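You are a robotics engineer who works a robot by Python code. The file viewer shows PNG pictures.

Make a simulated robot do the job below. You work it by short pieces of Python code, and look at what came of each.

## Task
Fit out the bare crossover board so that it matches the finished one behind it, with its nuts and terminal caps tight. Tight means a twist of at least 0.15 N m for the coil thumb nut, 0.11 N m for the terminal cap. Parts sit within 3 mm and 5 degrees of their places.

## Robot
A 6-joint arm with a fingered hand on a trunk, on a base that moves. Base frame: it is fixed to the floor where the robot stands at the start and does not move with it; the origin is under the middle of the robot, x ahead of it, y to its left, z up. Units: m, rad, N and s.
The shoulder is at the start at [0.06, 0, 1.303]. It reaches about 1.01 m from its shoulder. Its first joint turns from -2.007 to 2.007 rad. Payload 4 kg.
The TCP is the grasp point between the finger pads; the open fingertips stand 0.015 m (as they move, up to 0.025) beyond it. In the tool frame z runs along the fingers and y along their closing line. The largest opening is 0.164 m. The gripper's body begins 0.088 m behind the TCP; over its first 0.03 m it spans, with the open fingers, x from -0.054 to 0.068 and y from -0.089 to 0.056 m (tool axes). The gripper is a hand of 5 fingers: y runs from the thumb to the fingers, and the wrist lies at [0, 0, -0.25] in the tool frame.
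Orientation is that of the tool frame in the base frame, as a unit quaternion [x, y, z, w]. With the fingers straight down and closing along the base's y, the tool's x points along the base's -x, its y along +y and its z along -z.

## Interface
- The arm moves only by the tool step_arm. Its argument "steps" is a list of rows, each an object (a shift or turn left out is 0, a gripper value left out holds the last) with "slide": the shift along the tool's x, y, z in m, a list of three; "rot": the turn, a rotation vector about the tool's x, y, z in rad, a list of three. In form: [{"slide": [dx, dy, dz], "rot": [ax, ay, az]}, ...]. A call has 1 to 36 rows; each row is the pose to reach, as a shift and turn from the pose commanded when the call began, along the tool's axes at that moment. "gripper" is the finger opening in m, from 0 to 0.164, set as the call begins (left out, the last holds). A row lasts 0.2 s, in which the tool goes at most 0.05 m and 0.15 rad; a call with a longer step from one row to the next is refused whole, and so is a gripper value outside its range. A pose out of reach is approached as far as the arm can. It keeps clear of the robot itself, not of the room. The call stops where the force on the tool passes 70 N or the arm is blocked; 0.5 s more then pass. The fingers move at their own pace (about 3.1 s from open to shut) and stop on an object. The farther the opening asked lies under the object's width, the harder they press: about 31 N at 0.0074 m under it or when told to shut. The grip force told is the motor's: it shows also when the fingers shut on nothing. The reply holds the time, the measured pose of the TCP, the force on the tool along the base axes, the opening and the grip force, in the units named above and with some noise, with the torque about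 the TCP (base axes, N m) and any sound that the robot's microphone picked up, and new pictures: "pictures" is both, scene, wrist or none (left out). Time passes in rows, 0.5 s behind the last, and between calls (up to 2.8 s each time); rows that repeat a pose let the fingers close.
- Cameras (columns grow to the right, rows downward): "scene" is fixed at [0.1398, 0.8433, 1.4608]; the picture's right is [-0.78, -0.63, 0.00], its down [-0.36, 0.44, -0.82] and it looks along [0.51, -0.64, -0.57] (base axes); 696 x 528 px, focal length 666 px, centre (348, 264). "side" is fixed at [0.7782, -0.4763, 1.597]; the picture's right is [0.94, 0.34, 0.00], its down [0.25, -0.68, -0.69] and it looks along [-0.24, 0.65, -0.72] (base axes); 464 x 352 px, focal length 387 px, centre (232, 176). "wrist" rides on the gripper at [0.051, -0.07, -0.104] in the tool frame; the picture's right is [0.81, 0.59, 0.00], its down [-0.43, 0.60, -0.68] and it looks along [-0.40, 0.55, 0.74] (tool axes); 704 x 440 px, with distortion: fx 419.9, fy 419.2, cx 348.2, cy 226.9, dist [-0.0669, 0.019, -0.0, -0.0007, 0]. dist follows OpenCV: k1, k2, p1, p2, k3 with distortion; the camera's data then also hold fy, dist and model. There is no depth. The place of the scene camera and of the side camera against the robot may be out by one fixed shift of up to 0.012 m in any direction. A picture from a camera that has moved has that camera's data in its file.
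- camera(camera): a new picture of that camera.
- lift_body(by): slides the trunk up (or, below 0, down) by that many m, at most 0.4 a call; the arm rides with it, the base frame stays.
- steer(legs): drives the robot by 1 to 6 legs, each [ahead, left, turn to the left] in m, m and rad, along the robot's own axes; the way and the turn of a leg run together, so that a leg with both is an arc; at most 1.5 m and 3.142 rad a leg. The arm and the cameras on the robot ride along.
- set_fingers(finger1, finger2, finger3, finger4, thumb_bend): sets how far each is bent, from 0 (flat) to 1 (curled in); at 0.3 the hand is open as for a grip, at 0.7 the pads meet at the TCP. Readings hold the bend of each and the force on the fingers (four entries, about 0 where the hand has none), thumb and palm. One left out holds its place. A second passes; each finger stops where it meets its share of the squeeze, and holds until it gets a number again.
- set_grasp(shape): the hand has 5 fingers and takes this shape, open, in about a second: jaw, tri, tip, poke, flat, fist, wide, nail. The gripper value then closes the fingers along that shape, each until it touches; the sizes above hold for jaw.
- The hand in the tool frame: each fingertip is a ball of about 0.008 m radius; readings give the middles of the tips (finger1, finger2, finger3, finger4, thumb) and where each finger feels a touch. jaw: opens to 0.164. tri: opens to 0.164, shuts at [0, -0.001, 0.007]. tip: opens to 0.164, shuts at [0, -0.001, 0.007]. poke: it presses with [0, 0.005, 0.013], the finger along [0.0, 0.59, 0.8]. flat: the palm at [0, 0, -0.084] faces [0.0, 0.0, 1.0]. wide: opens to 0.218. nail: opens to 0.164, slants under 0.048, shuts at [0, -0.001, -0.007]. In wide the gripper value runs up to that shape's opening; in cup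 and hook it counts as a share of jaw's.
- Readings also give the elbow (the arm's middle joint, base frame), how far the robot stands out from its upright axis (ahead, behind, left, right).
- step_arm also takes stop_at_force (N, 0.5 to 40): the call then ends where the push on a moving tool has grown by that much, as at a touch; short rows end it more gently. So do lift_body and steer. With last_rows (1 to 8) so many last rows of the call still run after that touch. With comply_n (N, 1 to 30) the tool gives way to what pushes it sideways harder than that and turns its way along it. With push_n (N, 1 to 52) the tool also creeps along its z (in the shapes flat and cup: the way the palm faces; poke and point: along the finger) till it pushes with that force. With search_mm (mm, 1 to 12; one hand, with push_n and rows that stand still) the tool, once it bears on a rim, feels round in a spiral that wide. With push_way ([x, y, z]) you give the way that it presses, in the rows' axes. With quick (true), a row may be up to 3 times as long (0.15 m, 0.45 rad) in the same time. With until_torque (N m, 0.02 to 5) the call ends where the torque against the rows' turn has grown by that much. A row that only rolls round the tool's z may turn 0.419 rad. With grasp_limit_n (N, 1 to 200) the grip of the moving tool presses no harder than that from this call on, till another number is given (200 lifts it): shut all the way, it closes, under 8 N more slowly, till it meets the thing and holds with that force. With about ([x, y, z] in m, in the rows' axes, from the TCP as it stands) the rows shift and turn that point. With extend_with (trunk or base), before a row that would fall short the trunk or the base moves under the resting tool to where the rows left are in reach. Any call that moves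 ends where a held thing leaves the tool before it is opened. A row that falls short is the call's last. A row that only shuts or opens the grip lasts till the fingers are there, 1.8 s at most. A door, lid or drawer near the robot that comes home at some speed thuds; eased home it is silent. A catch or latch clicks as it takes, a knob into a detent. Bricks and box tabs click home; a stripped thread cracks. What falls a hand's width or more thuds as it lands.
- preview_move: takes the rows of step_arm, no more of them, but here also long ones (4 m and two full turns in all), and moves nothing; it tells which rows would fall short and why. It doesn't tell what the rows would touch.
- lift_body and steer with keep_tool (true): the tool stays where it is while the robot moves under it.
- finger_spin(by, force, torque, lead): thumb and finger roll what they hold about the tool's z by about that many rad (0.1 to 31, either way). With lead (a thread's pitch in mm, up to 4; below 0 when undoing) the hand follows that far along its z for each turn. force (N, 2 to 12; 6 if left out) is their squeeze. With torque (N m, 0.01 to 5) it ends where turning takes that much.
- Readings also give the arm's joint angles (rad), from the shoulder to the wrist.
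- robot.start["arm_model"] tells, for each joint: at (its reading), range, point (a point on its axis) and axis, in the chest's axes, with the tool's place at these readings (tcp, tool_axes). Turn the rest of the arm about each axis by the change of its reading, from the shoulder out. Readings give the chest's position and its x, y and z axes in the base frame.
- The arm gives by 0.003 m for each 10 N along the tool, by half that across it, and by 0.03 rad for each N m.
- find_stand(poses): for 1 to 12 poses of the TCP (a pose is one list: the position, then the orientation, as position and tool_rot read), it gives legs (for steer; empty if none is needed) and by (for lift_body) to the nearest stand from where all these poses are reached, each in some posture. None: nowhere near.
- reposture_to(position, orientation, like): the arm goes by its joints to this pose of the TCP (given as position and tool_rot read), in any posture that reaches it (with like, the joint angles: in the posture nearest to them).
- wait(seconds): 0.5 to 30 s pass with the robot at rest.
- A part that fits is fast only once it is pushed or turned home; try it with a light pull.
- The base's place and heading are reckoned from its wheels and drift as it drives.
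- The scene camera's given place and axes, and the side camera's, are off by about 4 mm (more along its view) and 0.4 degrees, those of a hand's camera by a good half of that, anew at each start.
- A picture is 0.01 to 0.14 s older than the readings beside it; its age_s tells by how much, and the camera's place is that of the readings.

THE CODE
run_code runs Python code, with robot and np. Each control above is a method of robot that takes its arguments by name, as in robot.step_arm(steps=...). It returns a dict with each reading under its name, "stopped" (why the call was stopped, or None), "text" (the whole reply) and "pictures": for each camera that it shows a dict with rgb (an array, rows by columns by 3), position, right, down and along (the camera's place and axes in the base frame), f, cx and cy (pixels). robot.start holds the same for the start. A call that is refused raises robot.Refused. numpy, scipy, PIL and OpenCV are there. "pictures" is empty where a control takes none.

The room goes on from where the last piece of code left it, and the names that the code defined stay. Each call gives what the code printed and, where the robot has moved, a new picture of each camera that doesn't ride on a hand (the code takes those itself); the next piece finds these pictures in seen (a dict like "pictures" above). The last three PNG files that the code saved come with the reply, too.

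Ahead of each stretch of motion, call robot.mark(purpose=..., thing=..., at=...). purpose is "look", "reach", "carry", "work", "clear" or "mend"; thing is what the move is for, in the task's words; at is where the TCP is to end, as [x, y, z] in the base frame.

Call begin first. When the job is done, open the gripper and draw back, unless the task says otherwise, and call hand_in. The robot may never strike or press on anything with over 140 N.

Request:
begin()

```text
The code runs in /workdir/runs/start0.
clock: 0.0
position: [0.4365, -0.2441, 1.0698]
tool_rot: [0.0, 1.0, 0.0, -0.001]
ft_force: [-0.4, 0.5, -0.6]
moment: [0.0, 0.01, 0.02]
grip_width: 0.1639
gripper_force: 0.0
shape: jaw
bend: [0.3, 0.3, 0.3, 0.3, 0.3]
finger forces: [0.0, 0.0, 0.0, 0.0, 0.0, 0.0]
fingertips: [[0.0849, -0.0286, 0.0072], [0.0534, 0.074, 0.007], [-0.053, 0.0734, 0.0071], [-0.0845, -0.0274, 0.0072], [-0.0005, -0.0901, 0.0069]]
joint angles: [0.576, 0.386, 0.0, 2.093, 0.0, 0.661, -2.147]
elbow: [0.2019, -0.0948, 1.6147]
trunk travel left (down, up): [-0.831, 0.159]
robot x, y, heading: [-0.0027, 0.0019, 0.0]
stands out: [0.534, 0.308, 0.308, 0.343]
chest position: [0.0011, -0.0008, 1.3026]
chest axes: [[1.0, 0.0, -0.001], [0.0, 1.0, 0.0], [0.001, 0.0, 1.0]]
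at 0 s; pictures: scene, side
```

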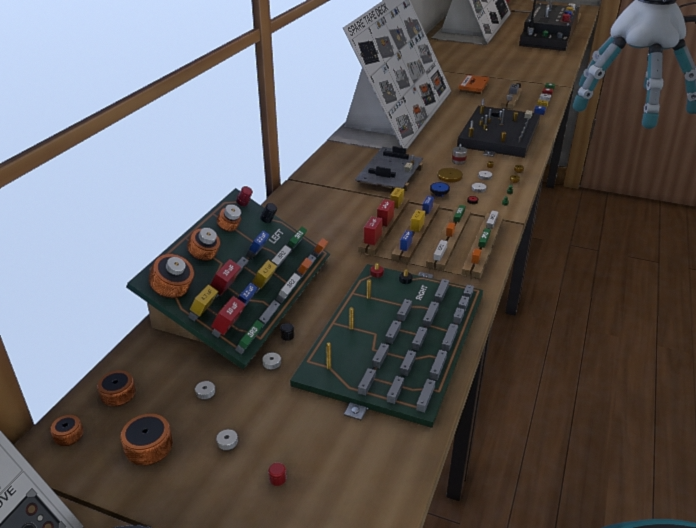

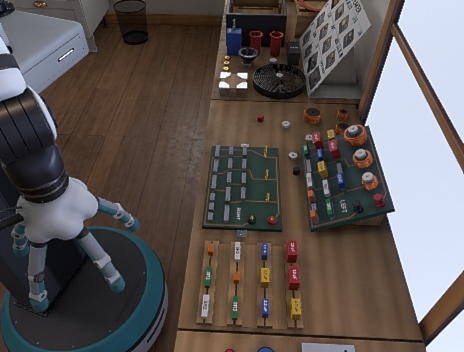

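```python
from PIL import Image
import cv2, json
s=robot.start
for k,v in s.items():
    if k!='pictures': print(k, v if k!='text' else '')
for c,p in s['pictures'].items():
    print(c,{k:v for k,v in p.items() if k!='rgb'}, p['rgb'].shape)
def up(img,box,sc,name):
    x0,y0,x1,y1=box
    im=Image.fromarray(img[y0:y1,x0:x1]).resize((int((x1-x0)*sc),int((y1-y0)*sc)),Image.LANCZOS); im.save(name)
up(s['pictures']['scene']['rgb'],(110,170,350,380),5,'a.png')
up(s['pictures']['scene']['rgb'],(280,170,520,430),4.5,'b.png')
up(s['pictures']['side']['rgb'],(185,95,405,340),5,'c.png')
```

```text
stopped None
text 
clock 0.0
position [0.4365, -0.2441, 1.0698]
tool_rot [0.0, 1.0, 0.0, -0.001]
ft_force [-0.4, 0.5, -0.6]
moment [0.0, 0.01, 0.02]
grip_width 0.1639
gripper_force 0.0
shape jaw
bend [0.3, 0.3, 0.3, 0.3, 0.3]
finger forces [0.0, 0.0, 0.0, 0.0, 0.0, 0.0]
fingertips [[0.0849, -0.0286, 0.0072], [0.0534, 0.074, 0.007], [-0.053, 0.0734, 0.0071], [-0.0845, -0.0274, 0.0072], [-0.0005, -0.0901, 0.0069]]
joint angles [0.576, 0.386, 0.0, 2.093, 0.0, 0.661, -2.147]
elbow [0.2019, -0.0948, 1.6147]
trunk travel left (down, up) [-0.831, 0.159]
robot x, y, heading [-0.0027, 0.0019, 0.0]
stands out [0.534, 0.308, 0.308, 0.343]
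chest position [0.0011, -0.0008, 1.3026]
chest axes [[1.0, 0.0, -0.001], [0.0, 1.0, 0.0], [0.001, 0.0, 1.0]]
arm_model {'at': [0.57561, 0.38607, 0.0, 2.09335, -0.00017, 0.66235, -2.14641], 'range': [[-1.95477, 1.95477], [-0.31416, 2.70526], [0.0, 0.0], [0.03491, 2.56563], [-2.86234, 2.86234], [-1.41372, 1.41372], [-3.00197, 3.00197]], 'point': [[0.0587, 0.0, -0.0996], [0.0586, 0.0001, 0.0004], [0.092, -0.0216, 0.0985], [0.2, -0.0919, 0.3127], [0.2926, -0.1519, 0.2347], [0.4346, -0.2439, 0.0181], [0.4347, -0.2439, -0.0519]], 'axis': [[0.001, 0.0, -1.0], [0.5443, 0.8389, 0.0005], [0.0, 0.0, 0.0], [0.5443, 0.8389, 0.0005], [0.5167, -0.3348, -0.788], [0.5443, 0.8389, 0.0005], [0.001, -0.0001, -1.0]], 'slides': [False, False, False, False, False, False, False], 'tcp': [0.4349, -0.2439, -0.2319], 'tool_axes': [[-1.0, -0.0001, -0.001], [-0.0001, 1.0, -0.0001], [0.001, -0.0001, -1.0]]}
scene {'position': array([0.1398, 0.8433, 1.4608]), 'right': array([-0.7787, -0.6274,  0.    ]), 'down': array([-0.3584,  0.4449, -0.8207]), 'along': array([ 0.5149, -0.6391, -0.5713]), 'f': 666.0, 'cx': 348.0, 'cy': 264.0, 'age_s': 0.017} (528, 696, 3)
wrist {'position': array([ 0.3875, -0.3136,  1.1742]), 'right': array([-8.091e-01,  5.877e-01, -1.000e-04]), 'down': array([0.4328, 0.596 , 0.6763]), 'along': array([ 0.3975,  0.5472, -0.7366]), 'f': 419.9, 'cx': 348.2, 'cy': 226.9, 'fy': 419.2, 'dist': array([-0.0669,  0.019 , -0.    , -0.0007,  0.    ]), 'model': 'radial', 'age_s': 0.02} (440, 704, 3)
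side {'position': array([ 0.7782, -0.4763,  1.597 ]), 'right': array([0.9386, 0.345 , 0.    ]), 'down': array([ 0.2496, -0.6791, -0.6903]), 'along': array([-0.2381,  0.6479, -0.7236]), 'f': 386.8, 'cx': 232.0, 'cy': 176.0, 'age_s': 0.026} (352, 464, 3)
at 0 s; pictures: a.png, b.png, c.png
```

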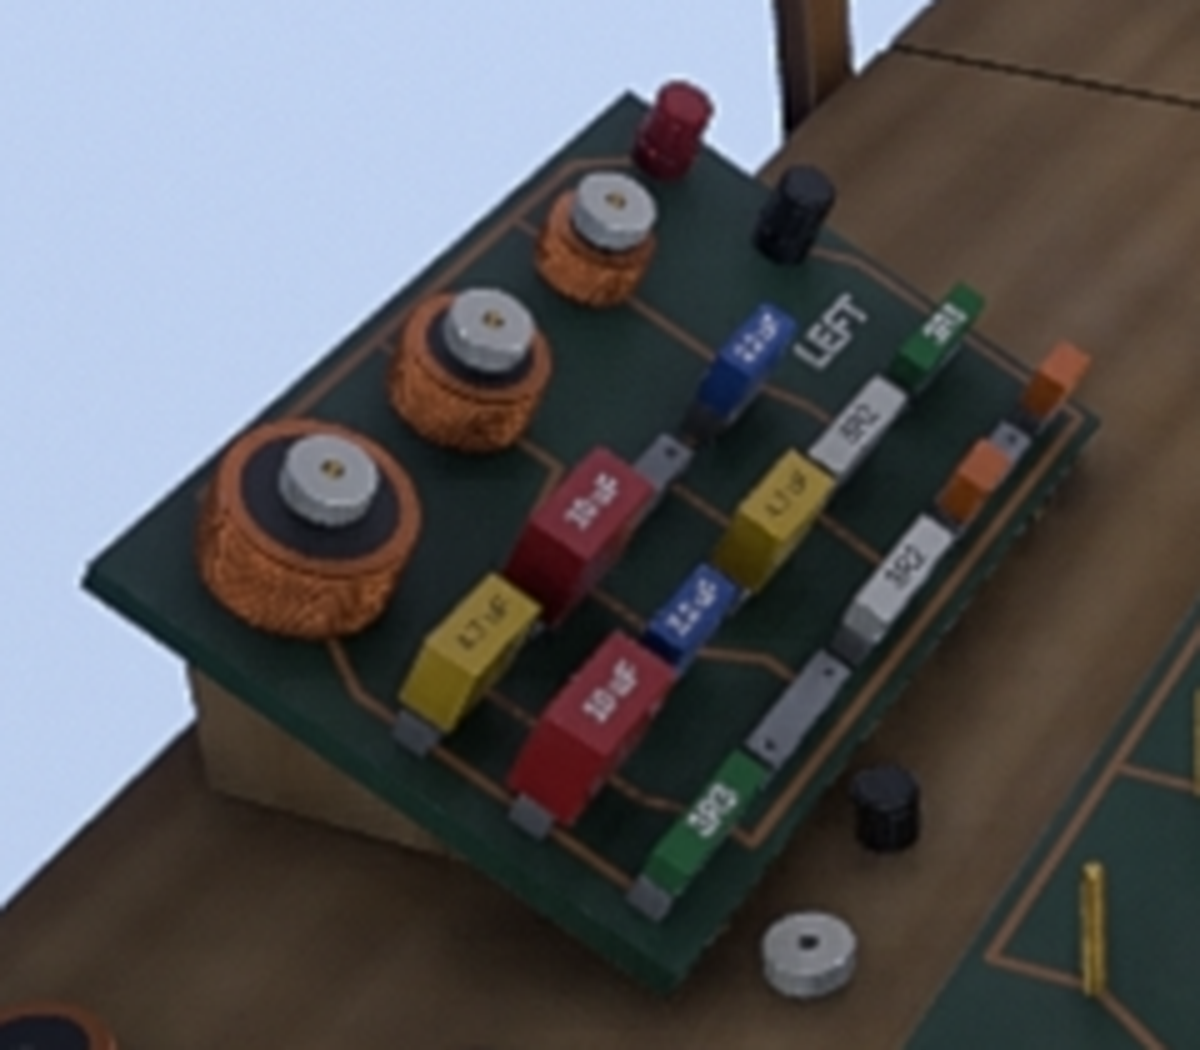

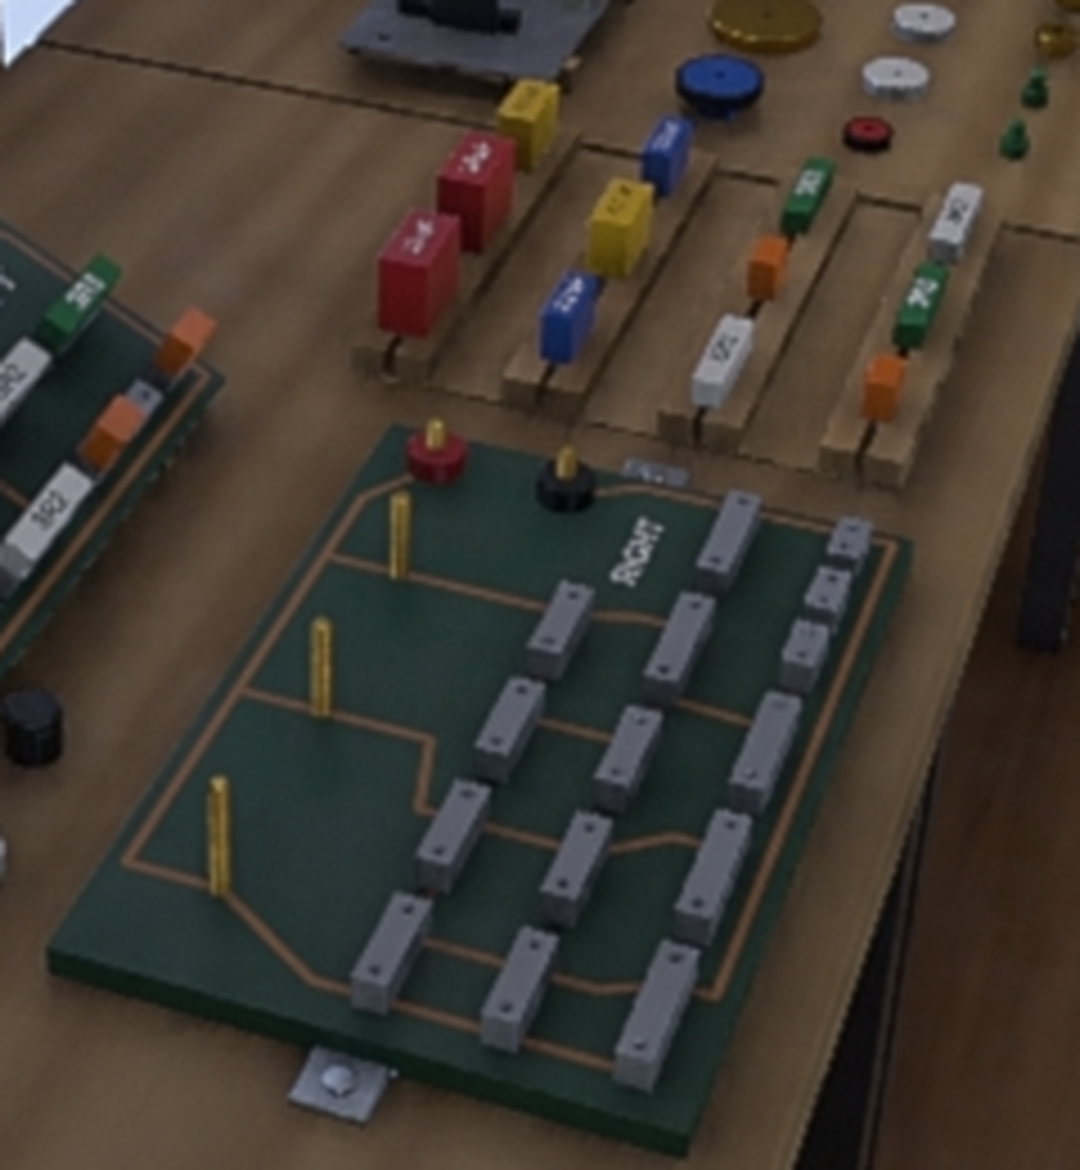

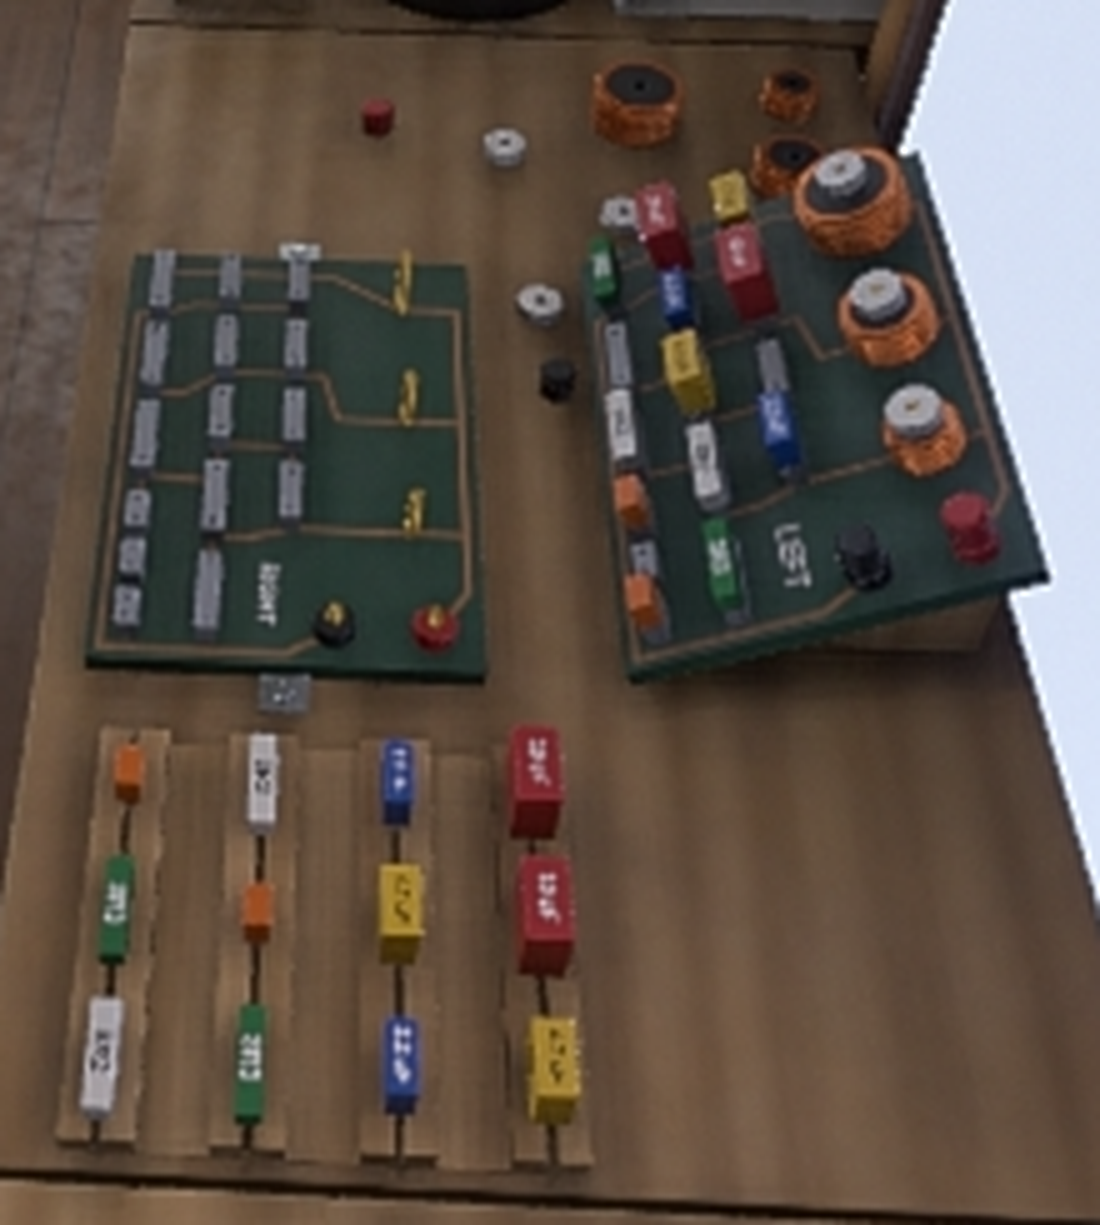

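```python
np.set_printoptions(precision=4,suppress=True,linewidth=150)
from scipy.spatial.transform import Rotation as Rot
P0=s['pictures']
Image.fromarray(P0['wrist']['rgb']).resize((1408,880),Image.LANCZOS).save('a.png')
def ray(p,u,v):
    if 'dist' in p:
        K=np.array([[p['f'],0,p['cx']],[0,p['fy'],p['cy']],[0,0,1]])
        x,y=cv2.undistortPoints(np.array([[[u,v]]],float),K,np.array(p['dist'],float))[0,0]
    else:
        x,y=(u-p['cx'])/p['f'],(v-p['cy'])/p['f']
    d=np.array(p['right'])*x+np.array(p['down'])*y+np.array(p['along'])
    return np.array(p['position'],float),d/np.linalg.norm(d)
def tri(rays):
    A=np.zeros((3,3));b=np.zeros(3)
    for o,d in rays:
        M=np.eye(3)-np.outer(d,d);A+=M;b+=M@o
    X=np.linalg.solve(A,b)
    return X,[float(np.linalg.norm(np.cross(X-o,d))) for o,d in rays]
def onz(p,u,v,z):
    o,d=ray(p,u,v);return o+d*(z-o[2])/d[2]
def proj(p,X):
    X=np.atleast_2d(X)-np.array(p['position'])
    c=np.stack([X@np.array(p['right']),X@np.array(p['down']),X@np.array(p['along'])],1)
    x,y=c[:,0]/c[:,2],c[:,1]/c[:,2]
    if 'dist' in p:
        k1,k2,p1,p2,k3=p['dist'];r2=x*x+y*y;g=1+k1*r2+k2*r2**2+k3*r2**3
        x,y=x*g+2*p1*x*y+p2*(r2+2*x*x),y*g+p1*(r2+2*y*y)+2*p2*x*y
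    return np.stack([p['f']*x+p['cx'],p.get('fy',p['f'])*y+p['cy']],1)
b=lambda x,y:(280+x/4.5-.5,170+y/4.5-.5)
c=lambda x,y:(185+x/5-.5,95+y/5-.5)
a=lambda x,y:(110+x/5-.5,170+y/5-.5)
pairs={'cornerFL':(b(690,1135),c(135,255)),'cornerBL':(b(48,950),c(467,266)),'cornerFR':(b(913,543),c(86,660)),'cornerBR':(b(394,424),c(486,676)),
'stud1top':(b(219,778),c(406,254)),'stud2top':(b(321,621),c(412,372)),'stud3top':(b(400,495),c(419,491)),
'stud1bot':(b(219,892),c(401,312)),'redtop':(b(435,424),c(437,609)),'blktop':(b(567,451),c(336,606)),
'bigcoil':((146,430),c(639,85)),'smallcoil':((65,424),c(792,81)),'midcoil':((115,381),c(795,156)),
'nutA':((227,437),c(505,142)),'nutB':((204.5,387),c(620,208)),'nutC':(a(808,942),c(540,299)),'redcap':((277,469),c(378,108)),'blkcap':(a(885,785),c(557,372)),
'red0':(b(420,232),c(536,762)),'wh':(b(957,205),c(103,1050)),'or':(b(885,368),c(128,762)),'ye':(b(530,97),c(556,1058))}
for k,(p1,p2) in pairs.items():
    X,e=tri([ray(P0['scene'],*p1),ray(P0['side'],*p2)]);print(k,X,np.round(e,4))
```

```text
cornerFL [0.4188 0.3241 0.8134] [0.0008 0.0008]
cornerBL [0.6099 0.3842 0.8132] [0.0007 0.0007]
cornerFR [0.5092 0.0378 0.8113] [0.0005 0.0005]
cornerBR [0.6992 0.0966 0.8122] [0.0004 0.0004]
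stud1top [0.585  0.3316 0.8595] [0.0012 0.0012]
stud2top [0.6135 0.2475 0.8533] [0.0008 0.0008]
stud3top [0.6402 0.1709 0.8482] [0.0004 0.0004]
stud1bot [0.5849 0.3325 0.8133] [0.0015 0.0015]
redtop [0.6683 0.112  0.8338] [0.0008 0.0008]
blktop [0.6207 0.0961 0.8342] [0.0008 0.0008]
bigcoil [0.6728 0.5699 0.8338] [0.0015 0.0015]
smallcoil [0.7657 0.6229 0.8245] [0.0024 0.0024]
midcoil [0.7794 0.5406 0.8271] [0.0016 0.0016]
nutA [0.602  0.5058 0.8151] [0.0014 0.0014]
nutB [0.6865 0.4668 0.8163] [0.0025 0.0025]
nutC [0.6591 0.3695 0.8152] [0.0014 0.0014]
redcap [0.5169 0.5046 0.8206] [0.0017 0.0017]
blkcap [0.6842 0.3097 0.8198] [0.0022 0.0022]
red0 [0.7374 0.0303 0.8511] [0.001 0.001]
wh [ 0.6006 -0.1553  0.829 ] [0. 0.]
or [ 0.5586 -0.0237  0.834 ] [0.0008 0.0008]
ye [ 0.7783 -0.1003  0.8421] [0.0003 0.0003]
at 0 s; pictures: a.png
```

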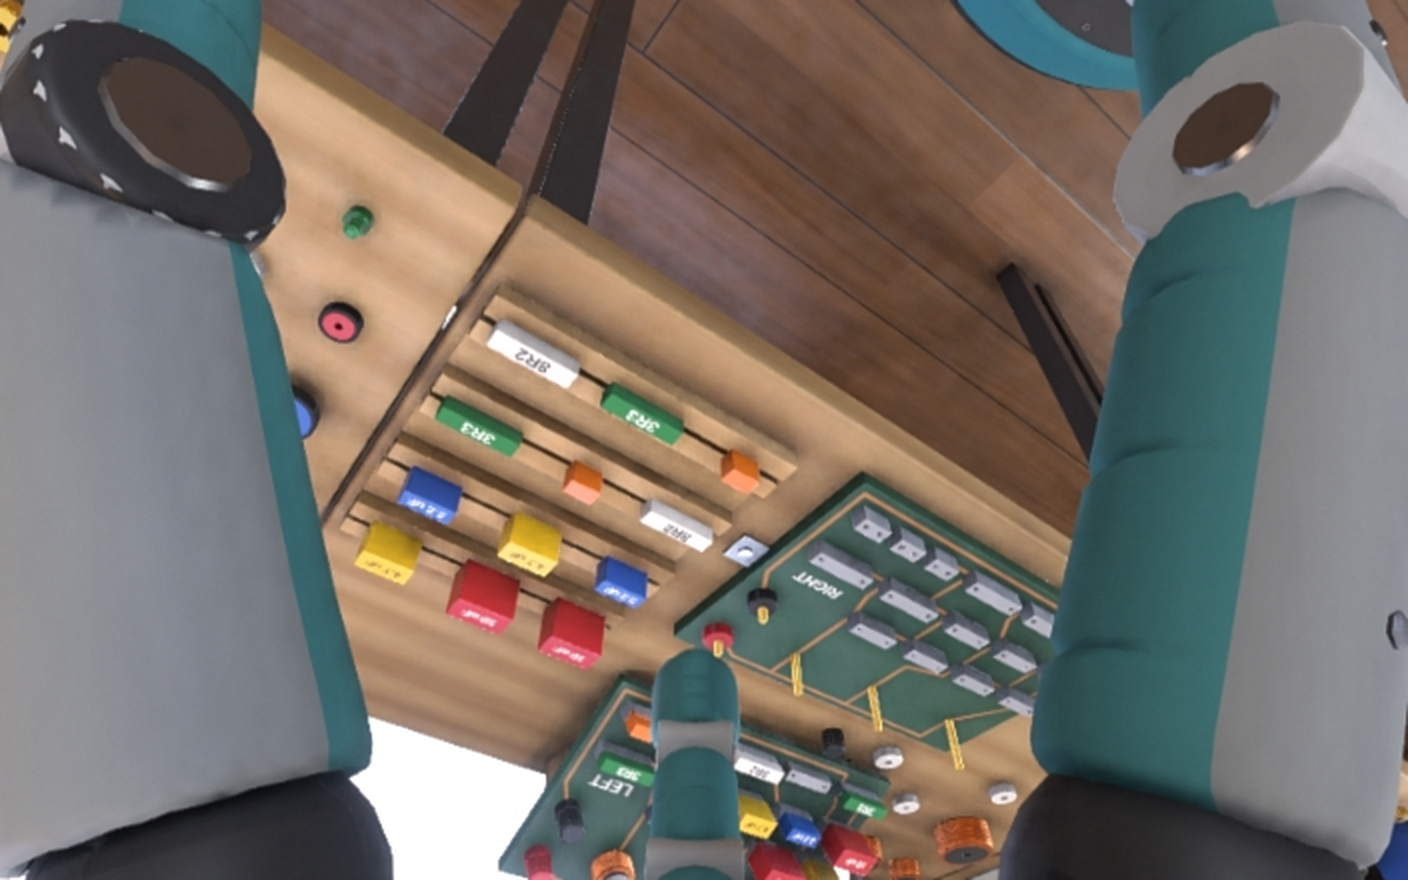

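```python
import time
TH=np.radians(17.5)
U=np.array([np.cos(TH),np.sin(TH),0]);V=np.array([-np.sin(TH),np.cos(TH),0]);Z=np.array([0,0,1.])
def Rdown(yaw):
    y=np.array([np.cos(yaw),np.sin(yaw),0]);z=-Z;return np.stack([np.cross(y,z),y,z],1)
q=Rot.from_matrix(Rdown(TH)).as_quat()
pts=[[0.7657,0.6229,0.815],[0.7657,0.6229,0.90],[0.7794,0.5406,0.815],[0.6728,0.5699,0.815],[0.7783,-0.1003,0.83],[0.6,-0.155,0.82],[0.445,0.30,0.83],[0.51,0.07,0.83],[0.51,0.07,0.93],[0.668,0.112,0.83]]
r=robot.find_stand(poses=[list(p)+list(q) for p in pts]);print(r['text'])
r=robot.find_stand(poses=[list(p)+list(q) for p in pts[4:]]);print(r['text'])
for p in pts: print(np.round([np.dot(p,U),np.dot(p,V)],3))
# table edge, finished board corners, base
for uv in [(428,527),(480,350),(522,225)]:
    X=onz(P0['scene'],*uv,0.80);print('edge',X@U,X@V)
for k,(p1,p2) in {'finFL':(a(675,975),c(585,232)),'finBL':(a(85,570),c(917,155)),'finBR':(a(630,92),c(1049,575)),'finFR':(a(1098,418),c(630,672)),'fin nut1':(a(334,468),c(843,163)),'fin nut2':(a(492,319),c(877,287)),'fin nut3':(a(617,201),c(913,402)),'fin red':(a(687,100),c(968,510))}.items():
    X,e=tri([ray(P0['scene'],*p1),ray(P0['side'],*p2)]);print(k,np.round([X@U,X@V,X[2]],4),np.round(e,4))
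print([m for m in dir(robot) if not m.startswith('_')])
```

```text
legs: [[0.3, 0.15, 0.0], [0.0, 0.0, 0.524]]
by: 0.1
legs: [[0.15, -0.075, 0.0]]
by: 0.0
[0.918 0.364]
[0.918 0.364]
[0.906 0.281]
[0.813 0.341]
[ 0.712 -0.33 ]
[ 0.526 -0.328]
[0.515 0.152]
[ 0.507 -0.087]
[ 0.507 -0.087]
[ 0.671 -0.094]
edge 0.46430764421656245 0.32091609606984167
edge 0.47222658612771573 0.013079113925725923
edge 0.4724776790170471 -0.36258673825147436
finFL [0.7631 0.1939 0.8318] [0.0028 0.0028]
finBL [0.9421 0.182  0.9096] [0.0019 0.0019]
finBR [ 0.9415 -0.1203  0.9089] [0.0001 0.0001]
finFR [ 0.7657 -0.1167  0.818 ] [0. 0.]
fin nut1 [0.8865 0.141  0.9333] [0.0005 0.0005]
fin nut2 [0.8907 0.0502 0.9273] [0.0005 0.0005]
fin nut3 [ 0.8936 -0.0291  0.925 ] [0.0001 0.0001]
fin red [ 0.9054 -0.097   0.9249] [0.0003 0.0003]
['Refused', 'start']
at 0 s; pictures: scene, side
```

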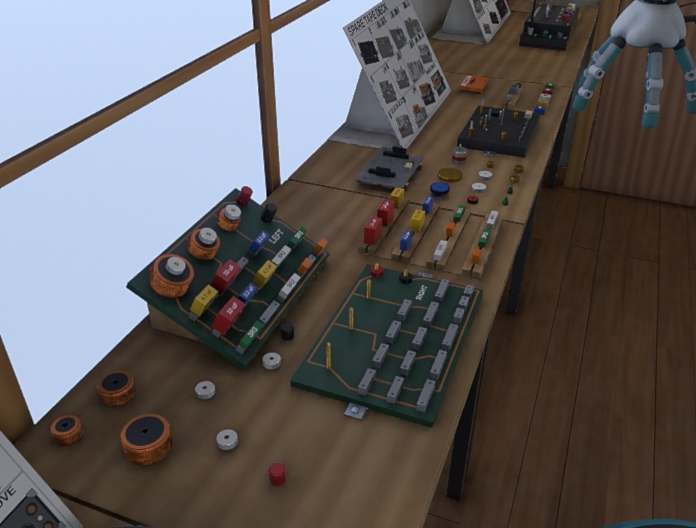

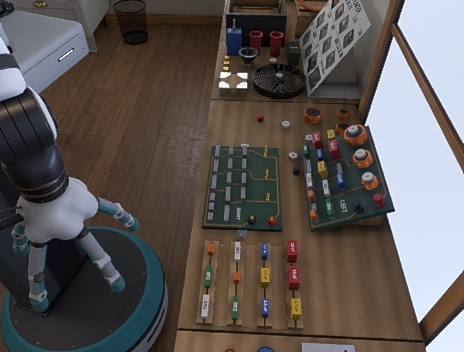

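```python
import pickle
def grab(cam,n=4):
    ps=[];rs=[]
    for i in range(n):
        r=robot.camera(camera=cam);ps.append(r['pictures'][cam]);rs.append(r)
    p=dict(ps[-1]);p['rgb']=np.clip(np.mean([x['rgb'].astype(float) for x in ps],0)+.5,0,255).astype(np.uint8)
    for k in ('position','right','down','along'): p[k]=np.mean([x[k] for x in ps],0)
    p['all']=[{k:x[k] for k in ('position','right','down','along')} for x in ps]
    p['reads']=[{k:v for k,v in r.items() if k!='pictures'} for r in rs]
    return p
W0=grab('wrist',6)
for x in W0['all']: print(x['position'],x['along'])
print(W0['reads'][0]); print(W0['reads'][-1])
S0=grab('scene',6);D0=grab('side',6)
up(S0['rgb'],(30,310,310,500),5,'a.png')
up(S0['rgb'],(110,170,350,380),5,'b.png')
for uv in [(455,497),(513,312)]:
    X=onz(S0,*uv,0.0);print('leg',X@U,X@V)
```

```text
[ 0.3875 -0.3136  1.1742] [ 0.3975  0.5472 -0.7366]
[ 0.3875 -0.3136  1.1742] [ 0.3975  0.5472 -0.7366]
[ 0.3875 -0.3136  1.1742] [ 0.3975  0.5472 -0.7366]
[ 0.3875 -0.3136  1.1742] [ 0.3975  0.5472 -0.7366]
[ 0.3875 -0.3136  1.1742] [ 0.3975  0.5472 -0.7366]
[ 0.3875 -0.3136  1.1742] [ 0.3975  0.5472 -0.7366]
{'stopped': None, 'text': 'taken', 'taken': ''}
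{'stopped': None, 'text': 'taken', 'taken': ''}
leg 0.517066911806826 -0.3212901538467459
leg 0.5100947612734724 -1.1290506800590019
at 0 s; pictures: a.png, b.png
```

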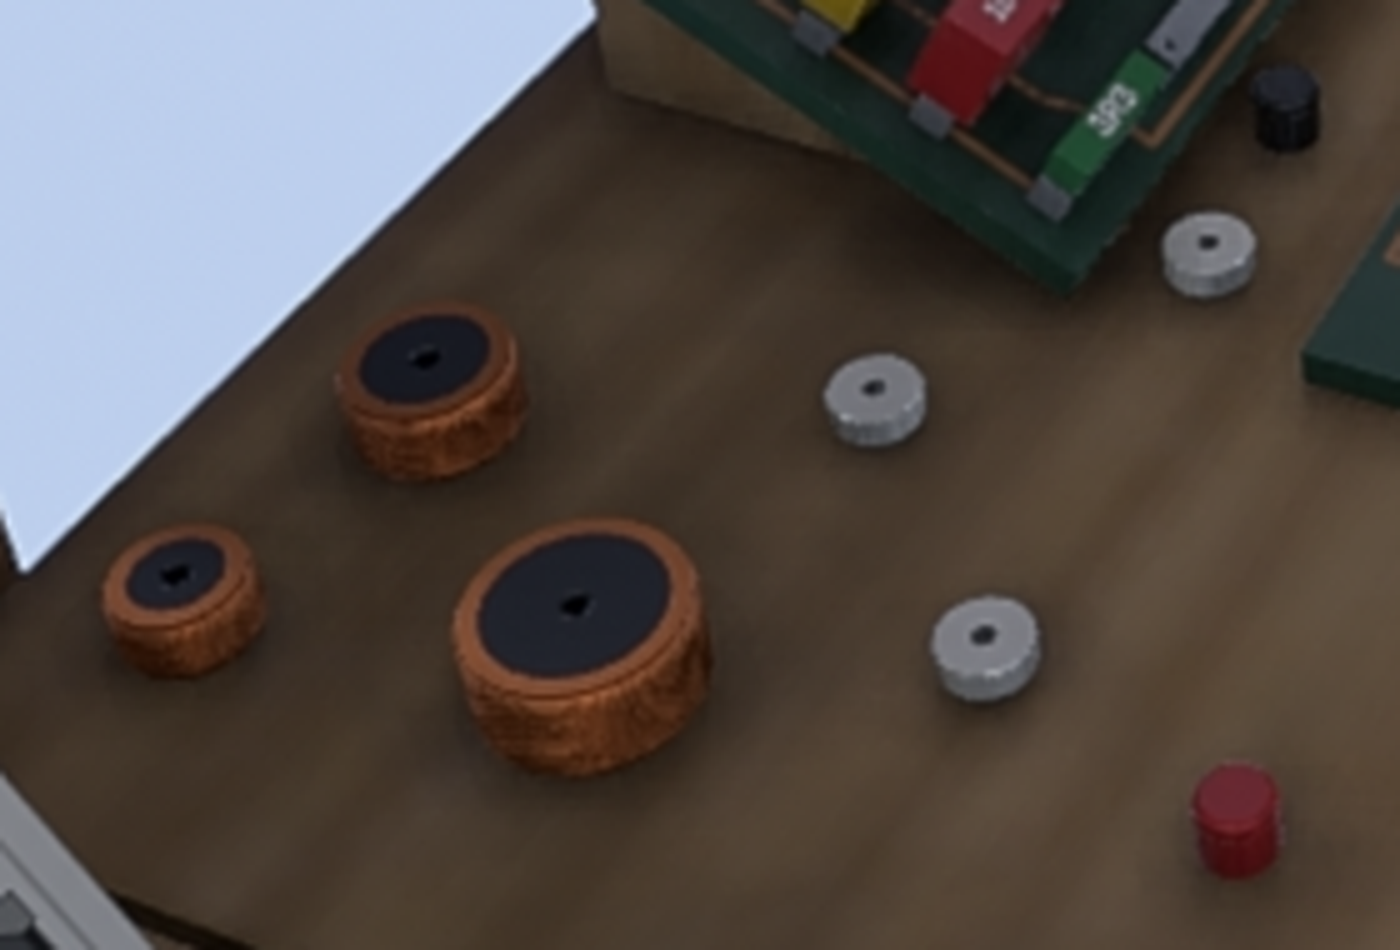

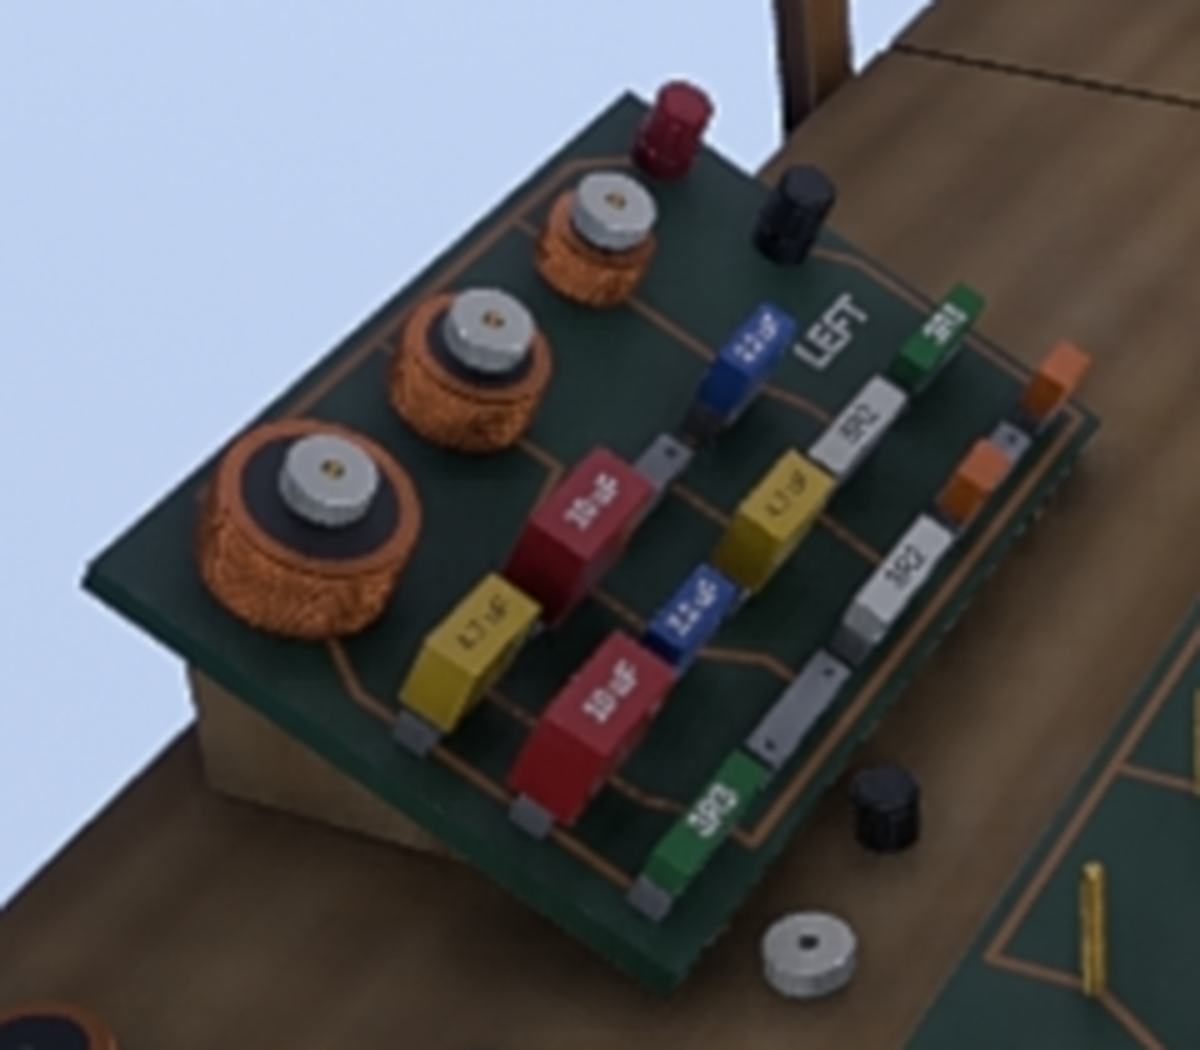

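```python
goal=0.21*U+0.09*V
h=TH/2;k=np.sin(h)/h
al=np.array([[np.cos(h),np.sin(h)],[-np.sin(h),np.cos(h)]])@goal[:2]/k
print(al)
tcp_end=goal+0.4365*U-0.2441*V+1.07*Z
robot.mark(purpose="reach",thing="plug-in parts in the rack",at=[float(x) for x in tcp_end])
r=robot.steer(legs=[[float(al[0]),float(al[1]),float(TH)]]);print(r['text'])
r=robot.set_grasp(shape='tip');print(r['text'])
last=r
W1=grab('wrist',4)
Image.fromarray(W1['rgb']).resize((1408,880),Image.LANCZOS).save('a.png')
```

```text
[0.1946 0.1214]
clock: 2.2
position: [0.6632, 0.0485, 1.069]
tool_rot: [-0.15, 0.989, 0.0, -0.002]
ft_force: [-0.4, 0.2, -0.1]
moment: [0.02, 0.02, 0.03]
grip_width: 0.1639
gripper_force: 0.1
shape: jaw
bend: [0.3, 0.3, 0.3, 0.3, 0.3]
finger forces: [0.0, 0.1, 0.0, 0.0, 0.0, 0.0]
fingertips: [[0.0849, -0.0286, 0.0072], [0.0534, 0.074, 0.007], [-0.053, 0.0734, 0.0071], [-0.0845, -0.0274, 0.0072], [-0.0005, -0.0901, 0.0069]]
joint angles: [0.576, 0.386, 0.0, 2.093, -0.002, 0.665, -2.145]
elbow: [0.3931, 0.1224, 1.6138]
trunk travel left (down, up): [-0.831, 0.159]
robot x, y, heading: [0.172, 0.1456, 0.304]
stands out: [0.534, 0.338, 0.308, 0.343]
chest position: [0.1742, 0.1499, 1.3025]
chest axes: [[0.9546, 0.2978, -0.0014], [-0.2978, 0.9546, -0.0001], [0.0013, 0.0005, 1.0]]
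clock: 3.1
position: [0.6628, 0.0482, 1.0692]
tool_rot: [-0.15, 0.989, 0.0, -0.001]
ft_force: [-0.1, -0.8, -0.1]
moment: [-0.01, 0.04, -0.03]
grip_width: 0.1639
gripper_force: 0.0
shape: tip
bend: [0.0, 0.3, 0.3, 0.0, 0.26]
finger forces: [0.1, 0.0, 0.0, 0.0, 0.1, 0.1]
fingertips: [[0.1116, -0.0357, -0.01], [0.0534, 0.074, 0.007], [-0.053, 0.0734, 0.0071], [-0.1121, -0.0359, -0.0098], [-0.0005, -0.0901, 0.0069]]
joint angles: [0.576, 0.386, 0.0, 2.094, -0.002, 0.663, -2.145]
elbow: [0.3934, 0.1239, 1.6174]
trunk travel left (down, up): [-0.831, 0.159]
robot x, y, heading: [0.172, 0.1456, 0.304]
stands out: [0.562, 0.338, 0.308, 0.343]
chest position: [0.1739, 0.1496, 1.3025]
chest axes: [[0.9546, 0.2977, -0.001], [-0.2977, 0.9546, 0.0], [0.001, 0.0003, 1.0]]
at 3 s; pictures: scene, side, a.png
```

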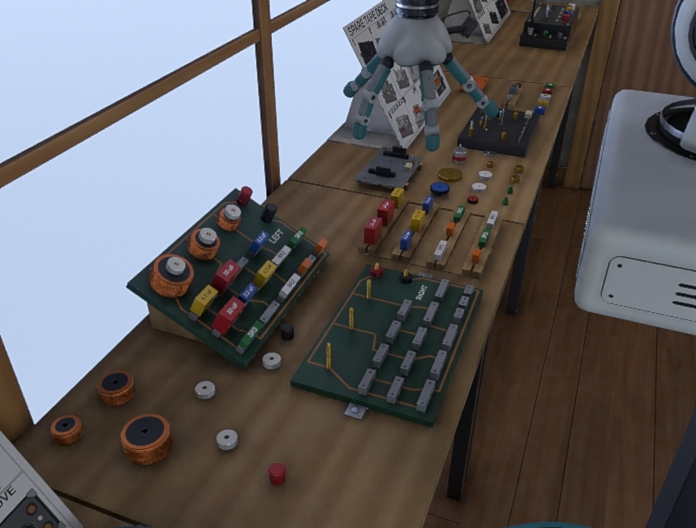

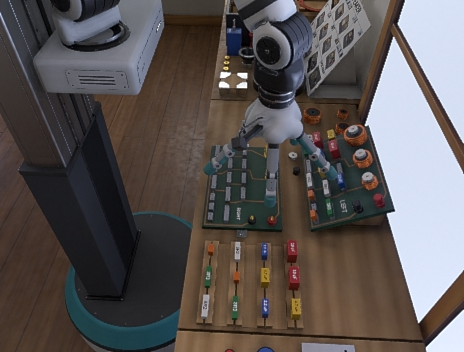

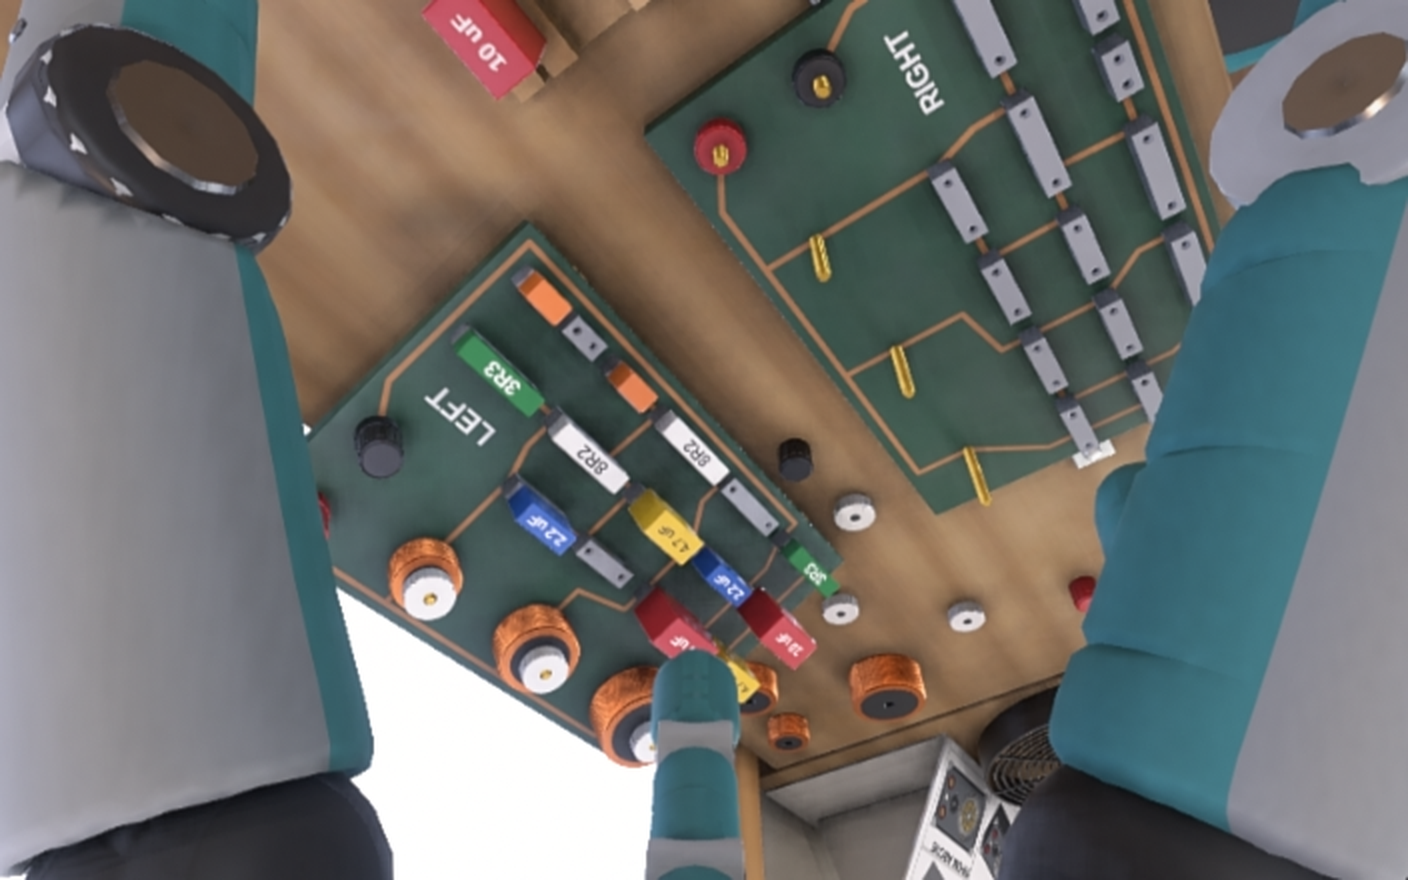

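```python
up(W1['rgb'],(440,0,620,240),5,'a.png')
up(W0['rgb'],(160,135,410,345),5,'b.png')
up(W0['rgb'],(330,225,540,395),6,'c.png')
print({k:W1[k] for k in ('position','right','down','along')})
```

```text
{'position': array([ 0.6348, -0.0337,  1.1733]), 'right': array([-0.9475,  0.3199,  0.001 ]), 'down': array([0.2367, 0.6989, 0.6749]), 'along': array([ 0.2153,  0.6396, -0.738 ])}
at 3 s; pictures: a.png, b.png, c.png
```

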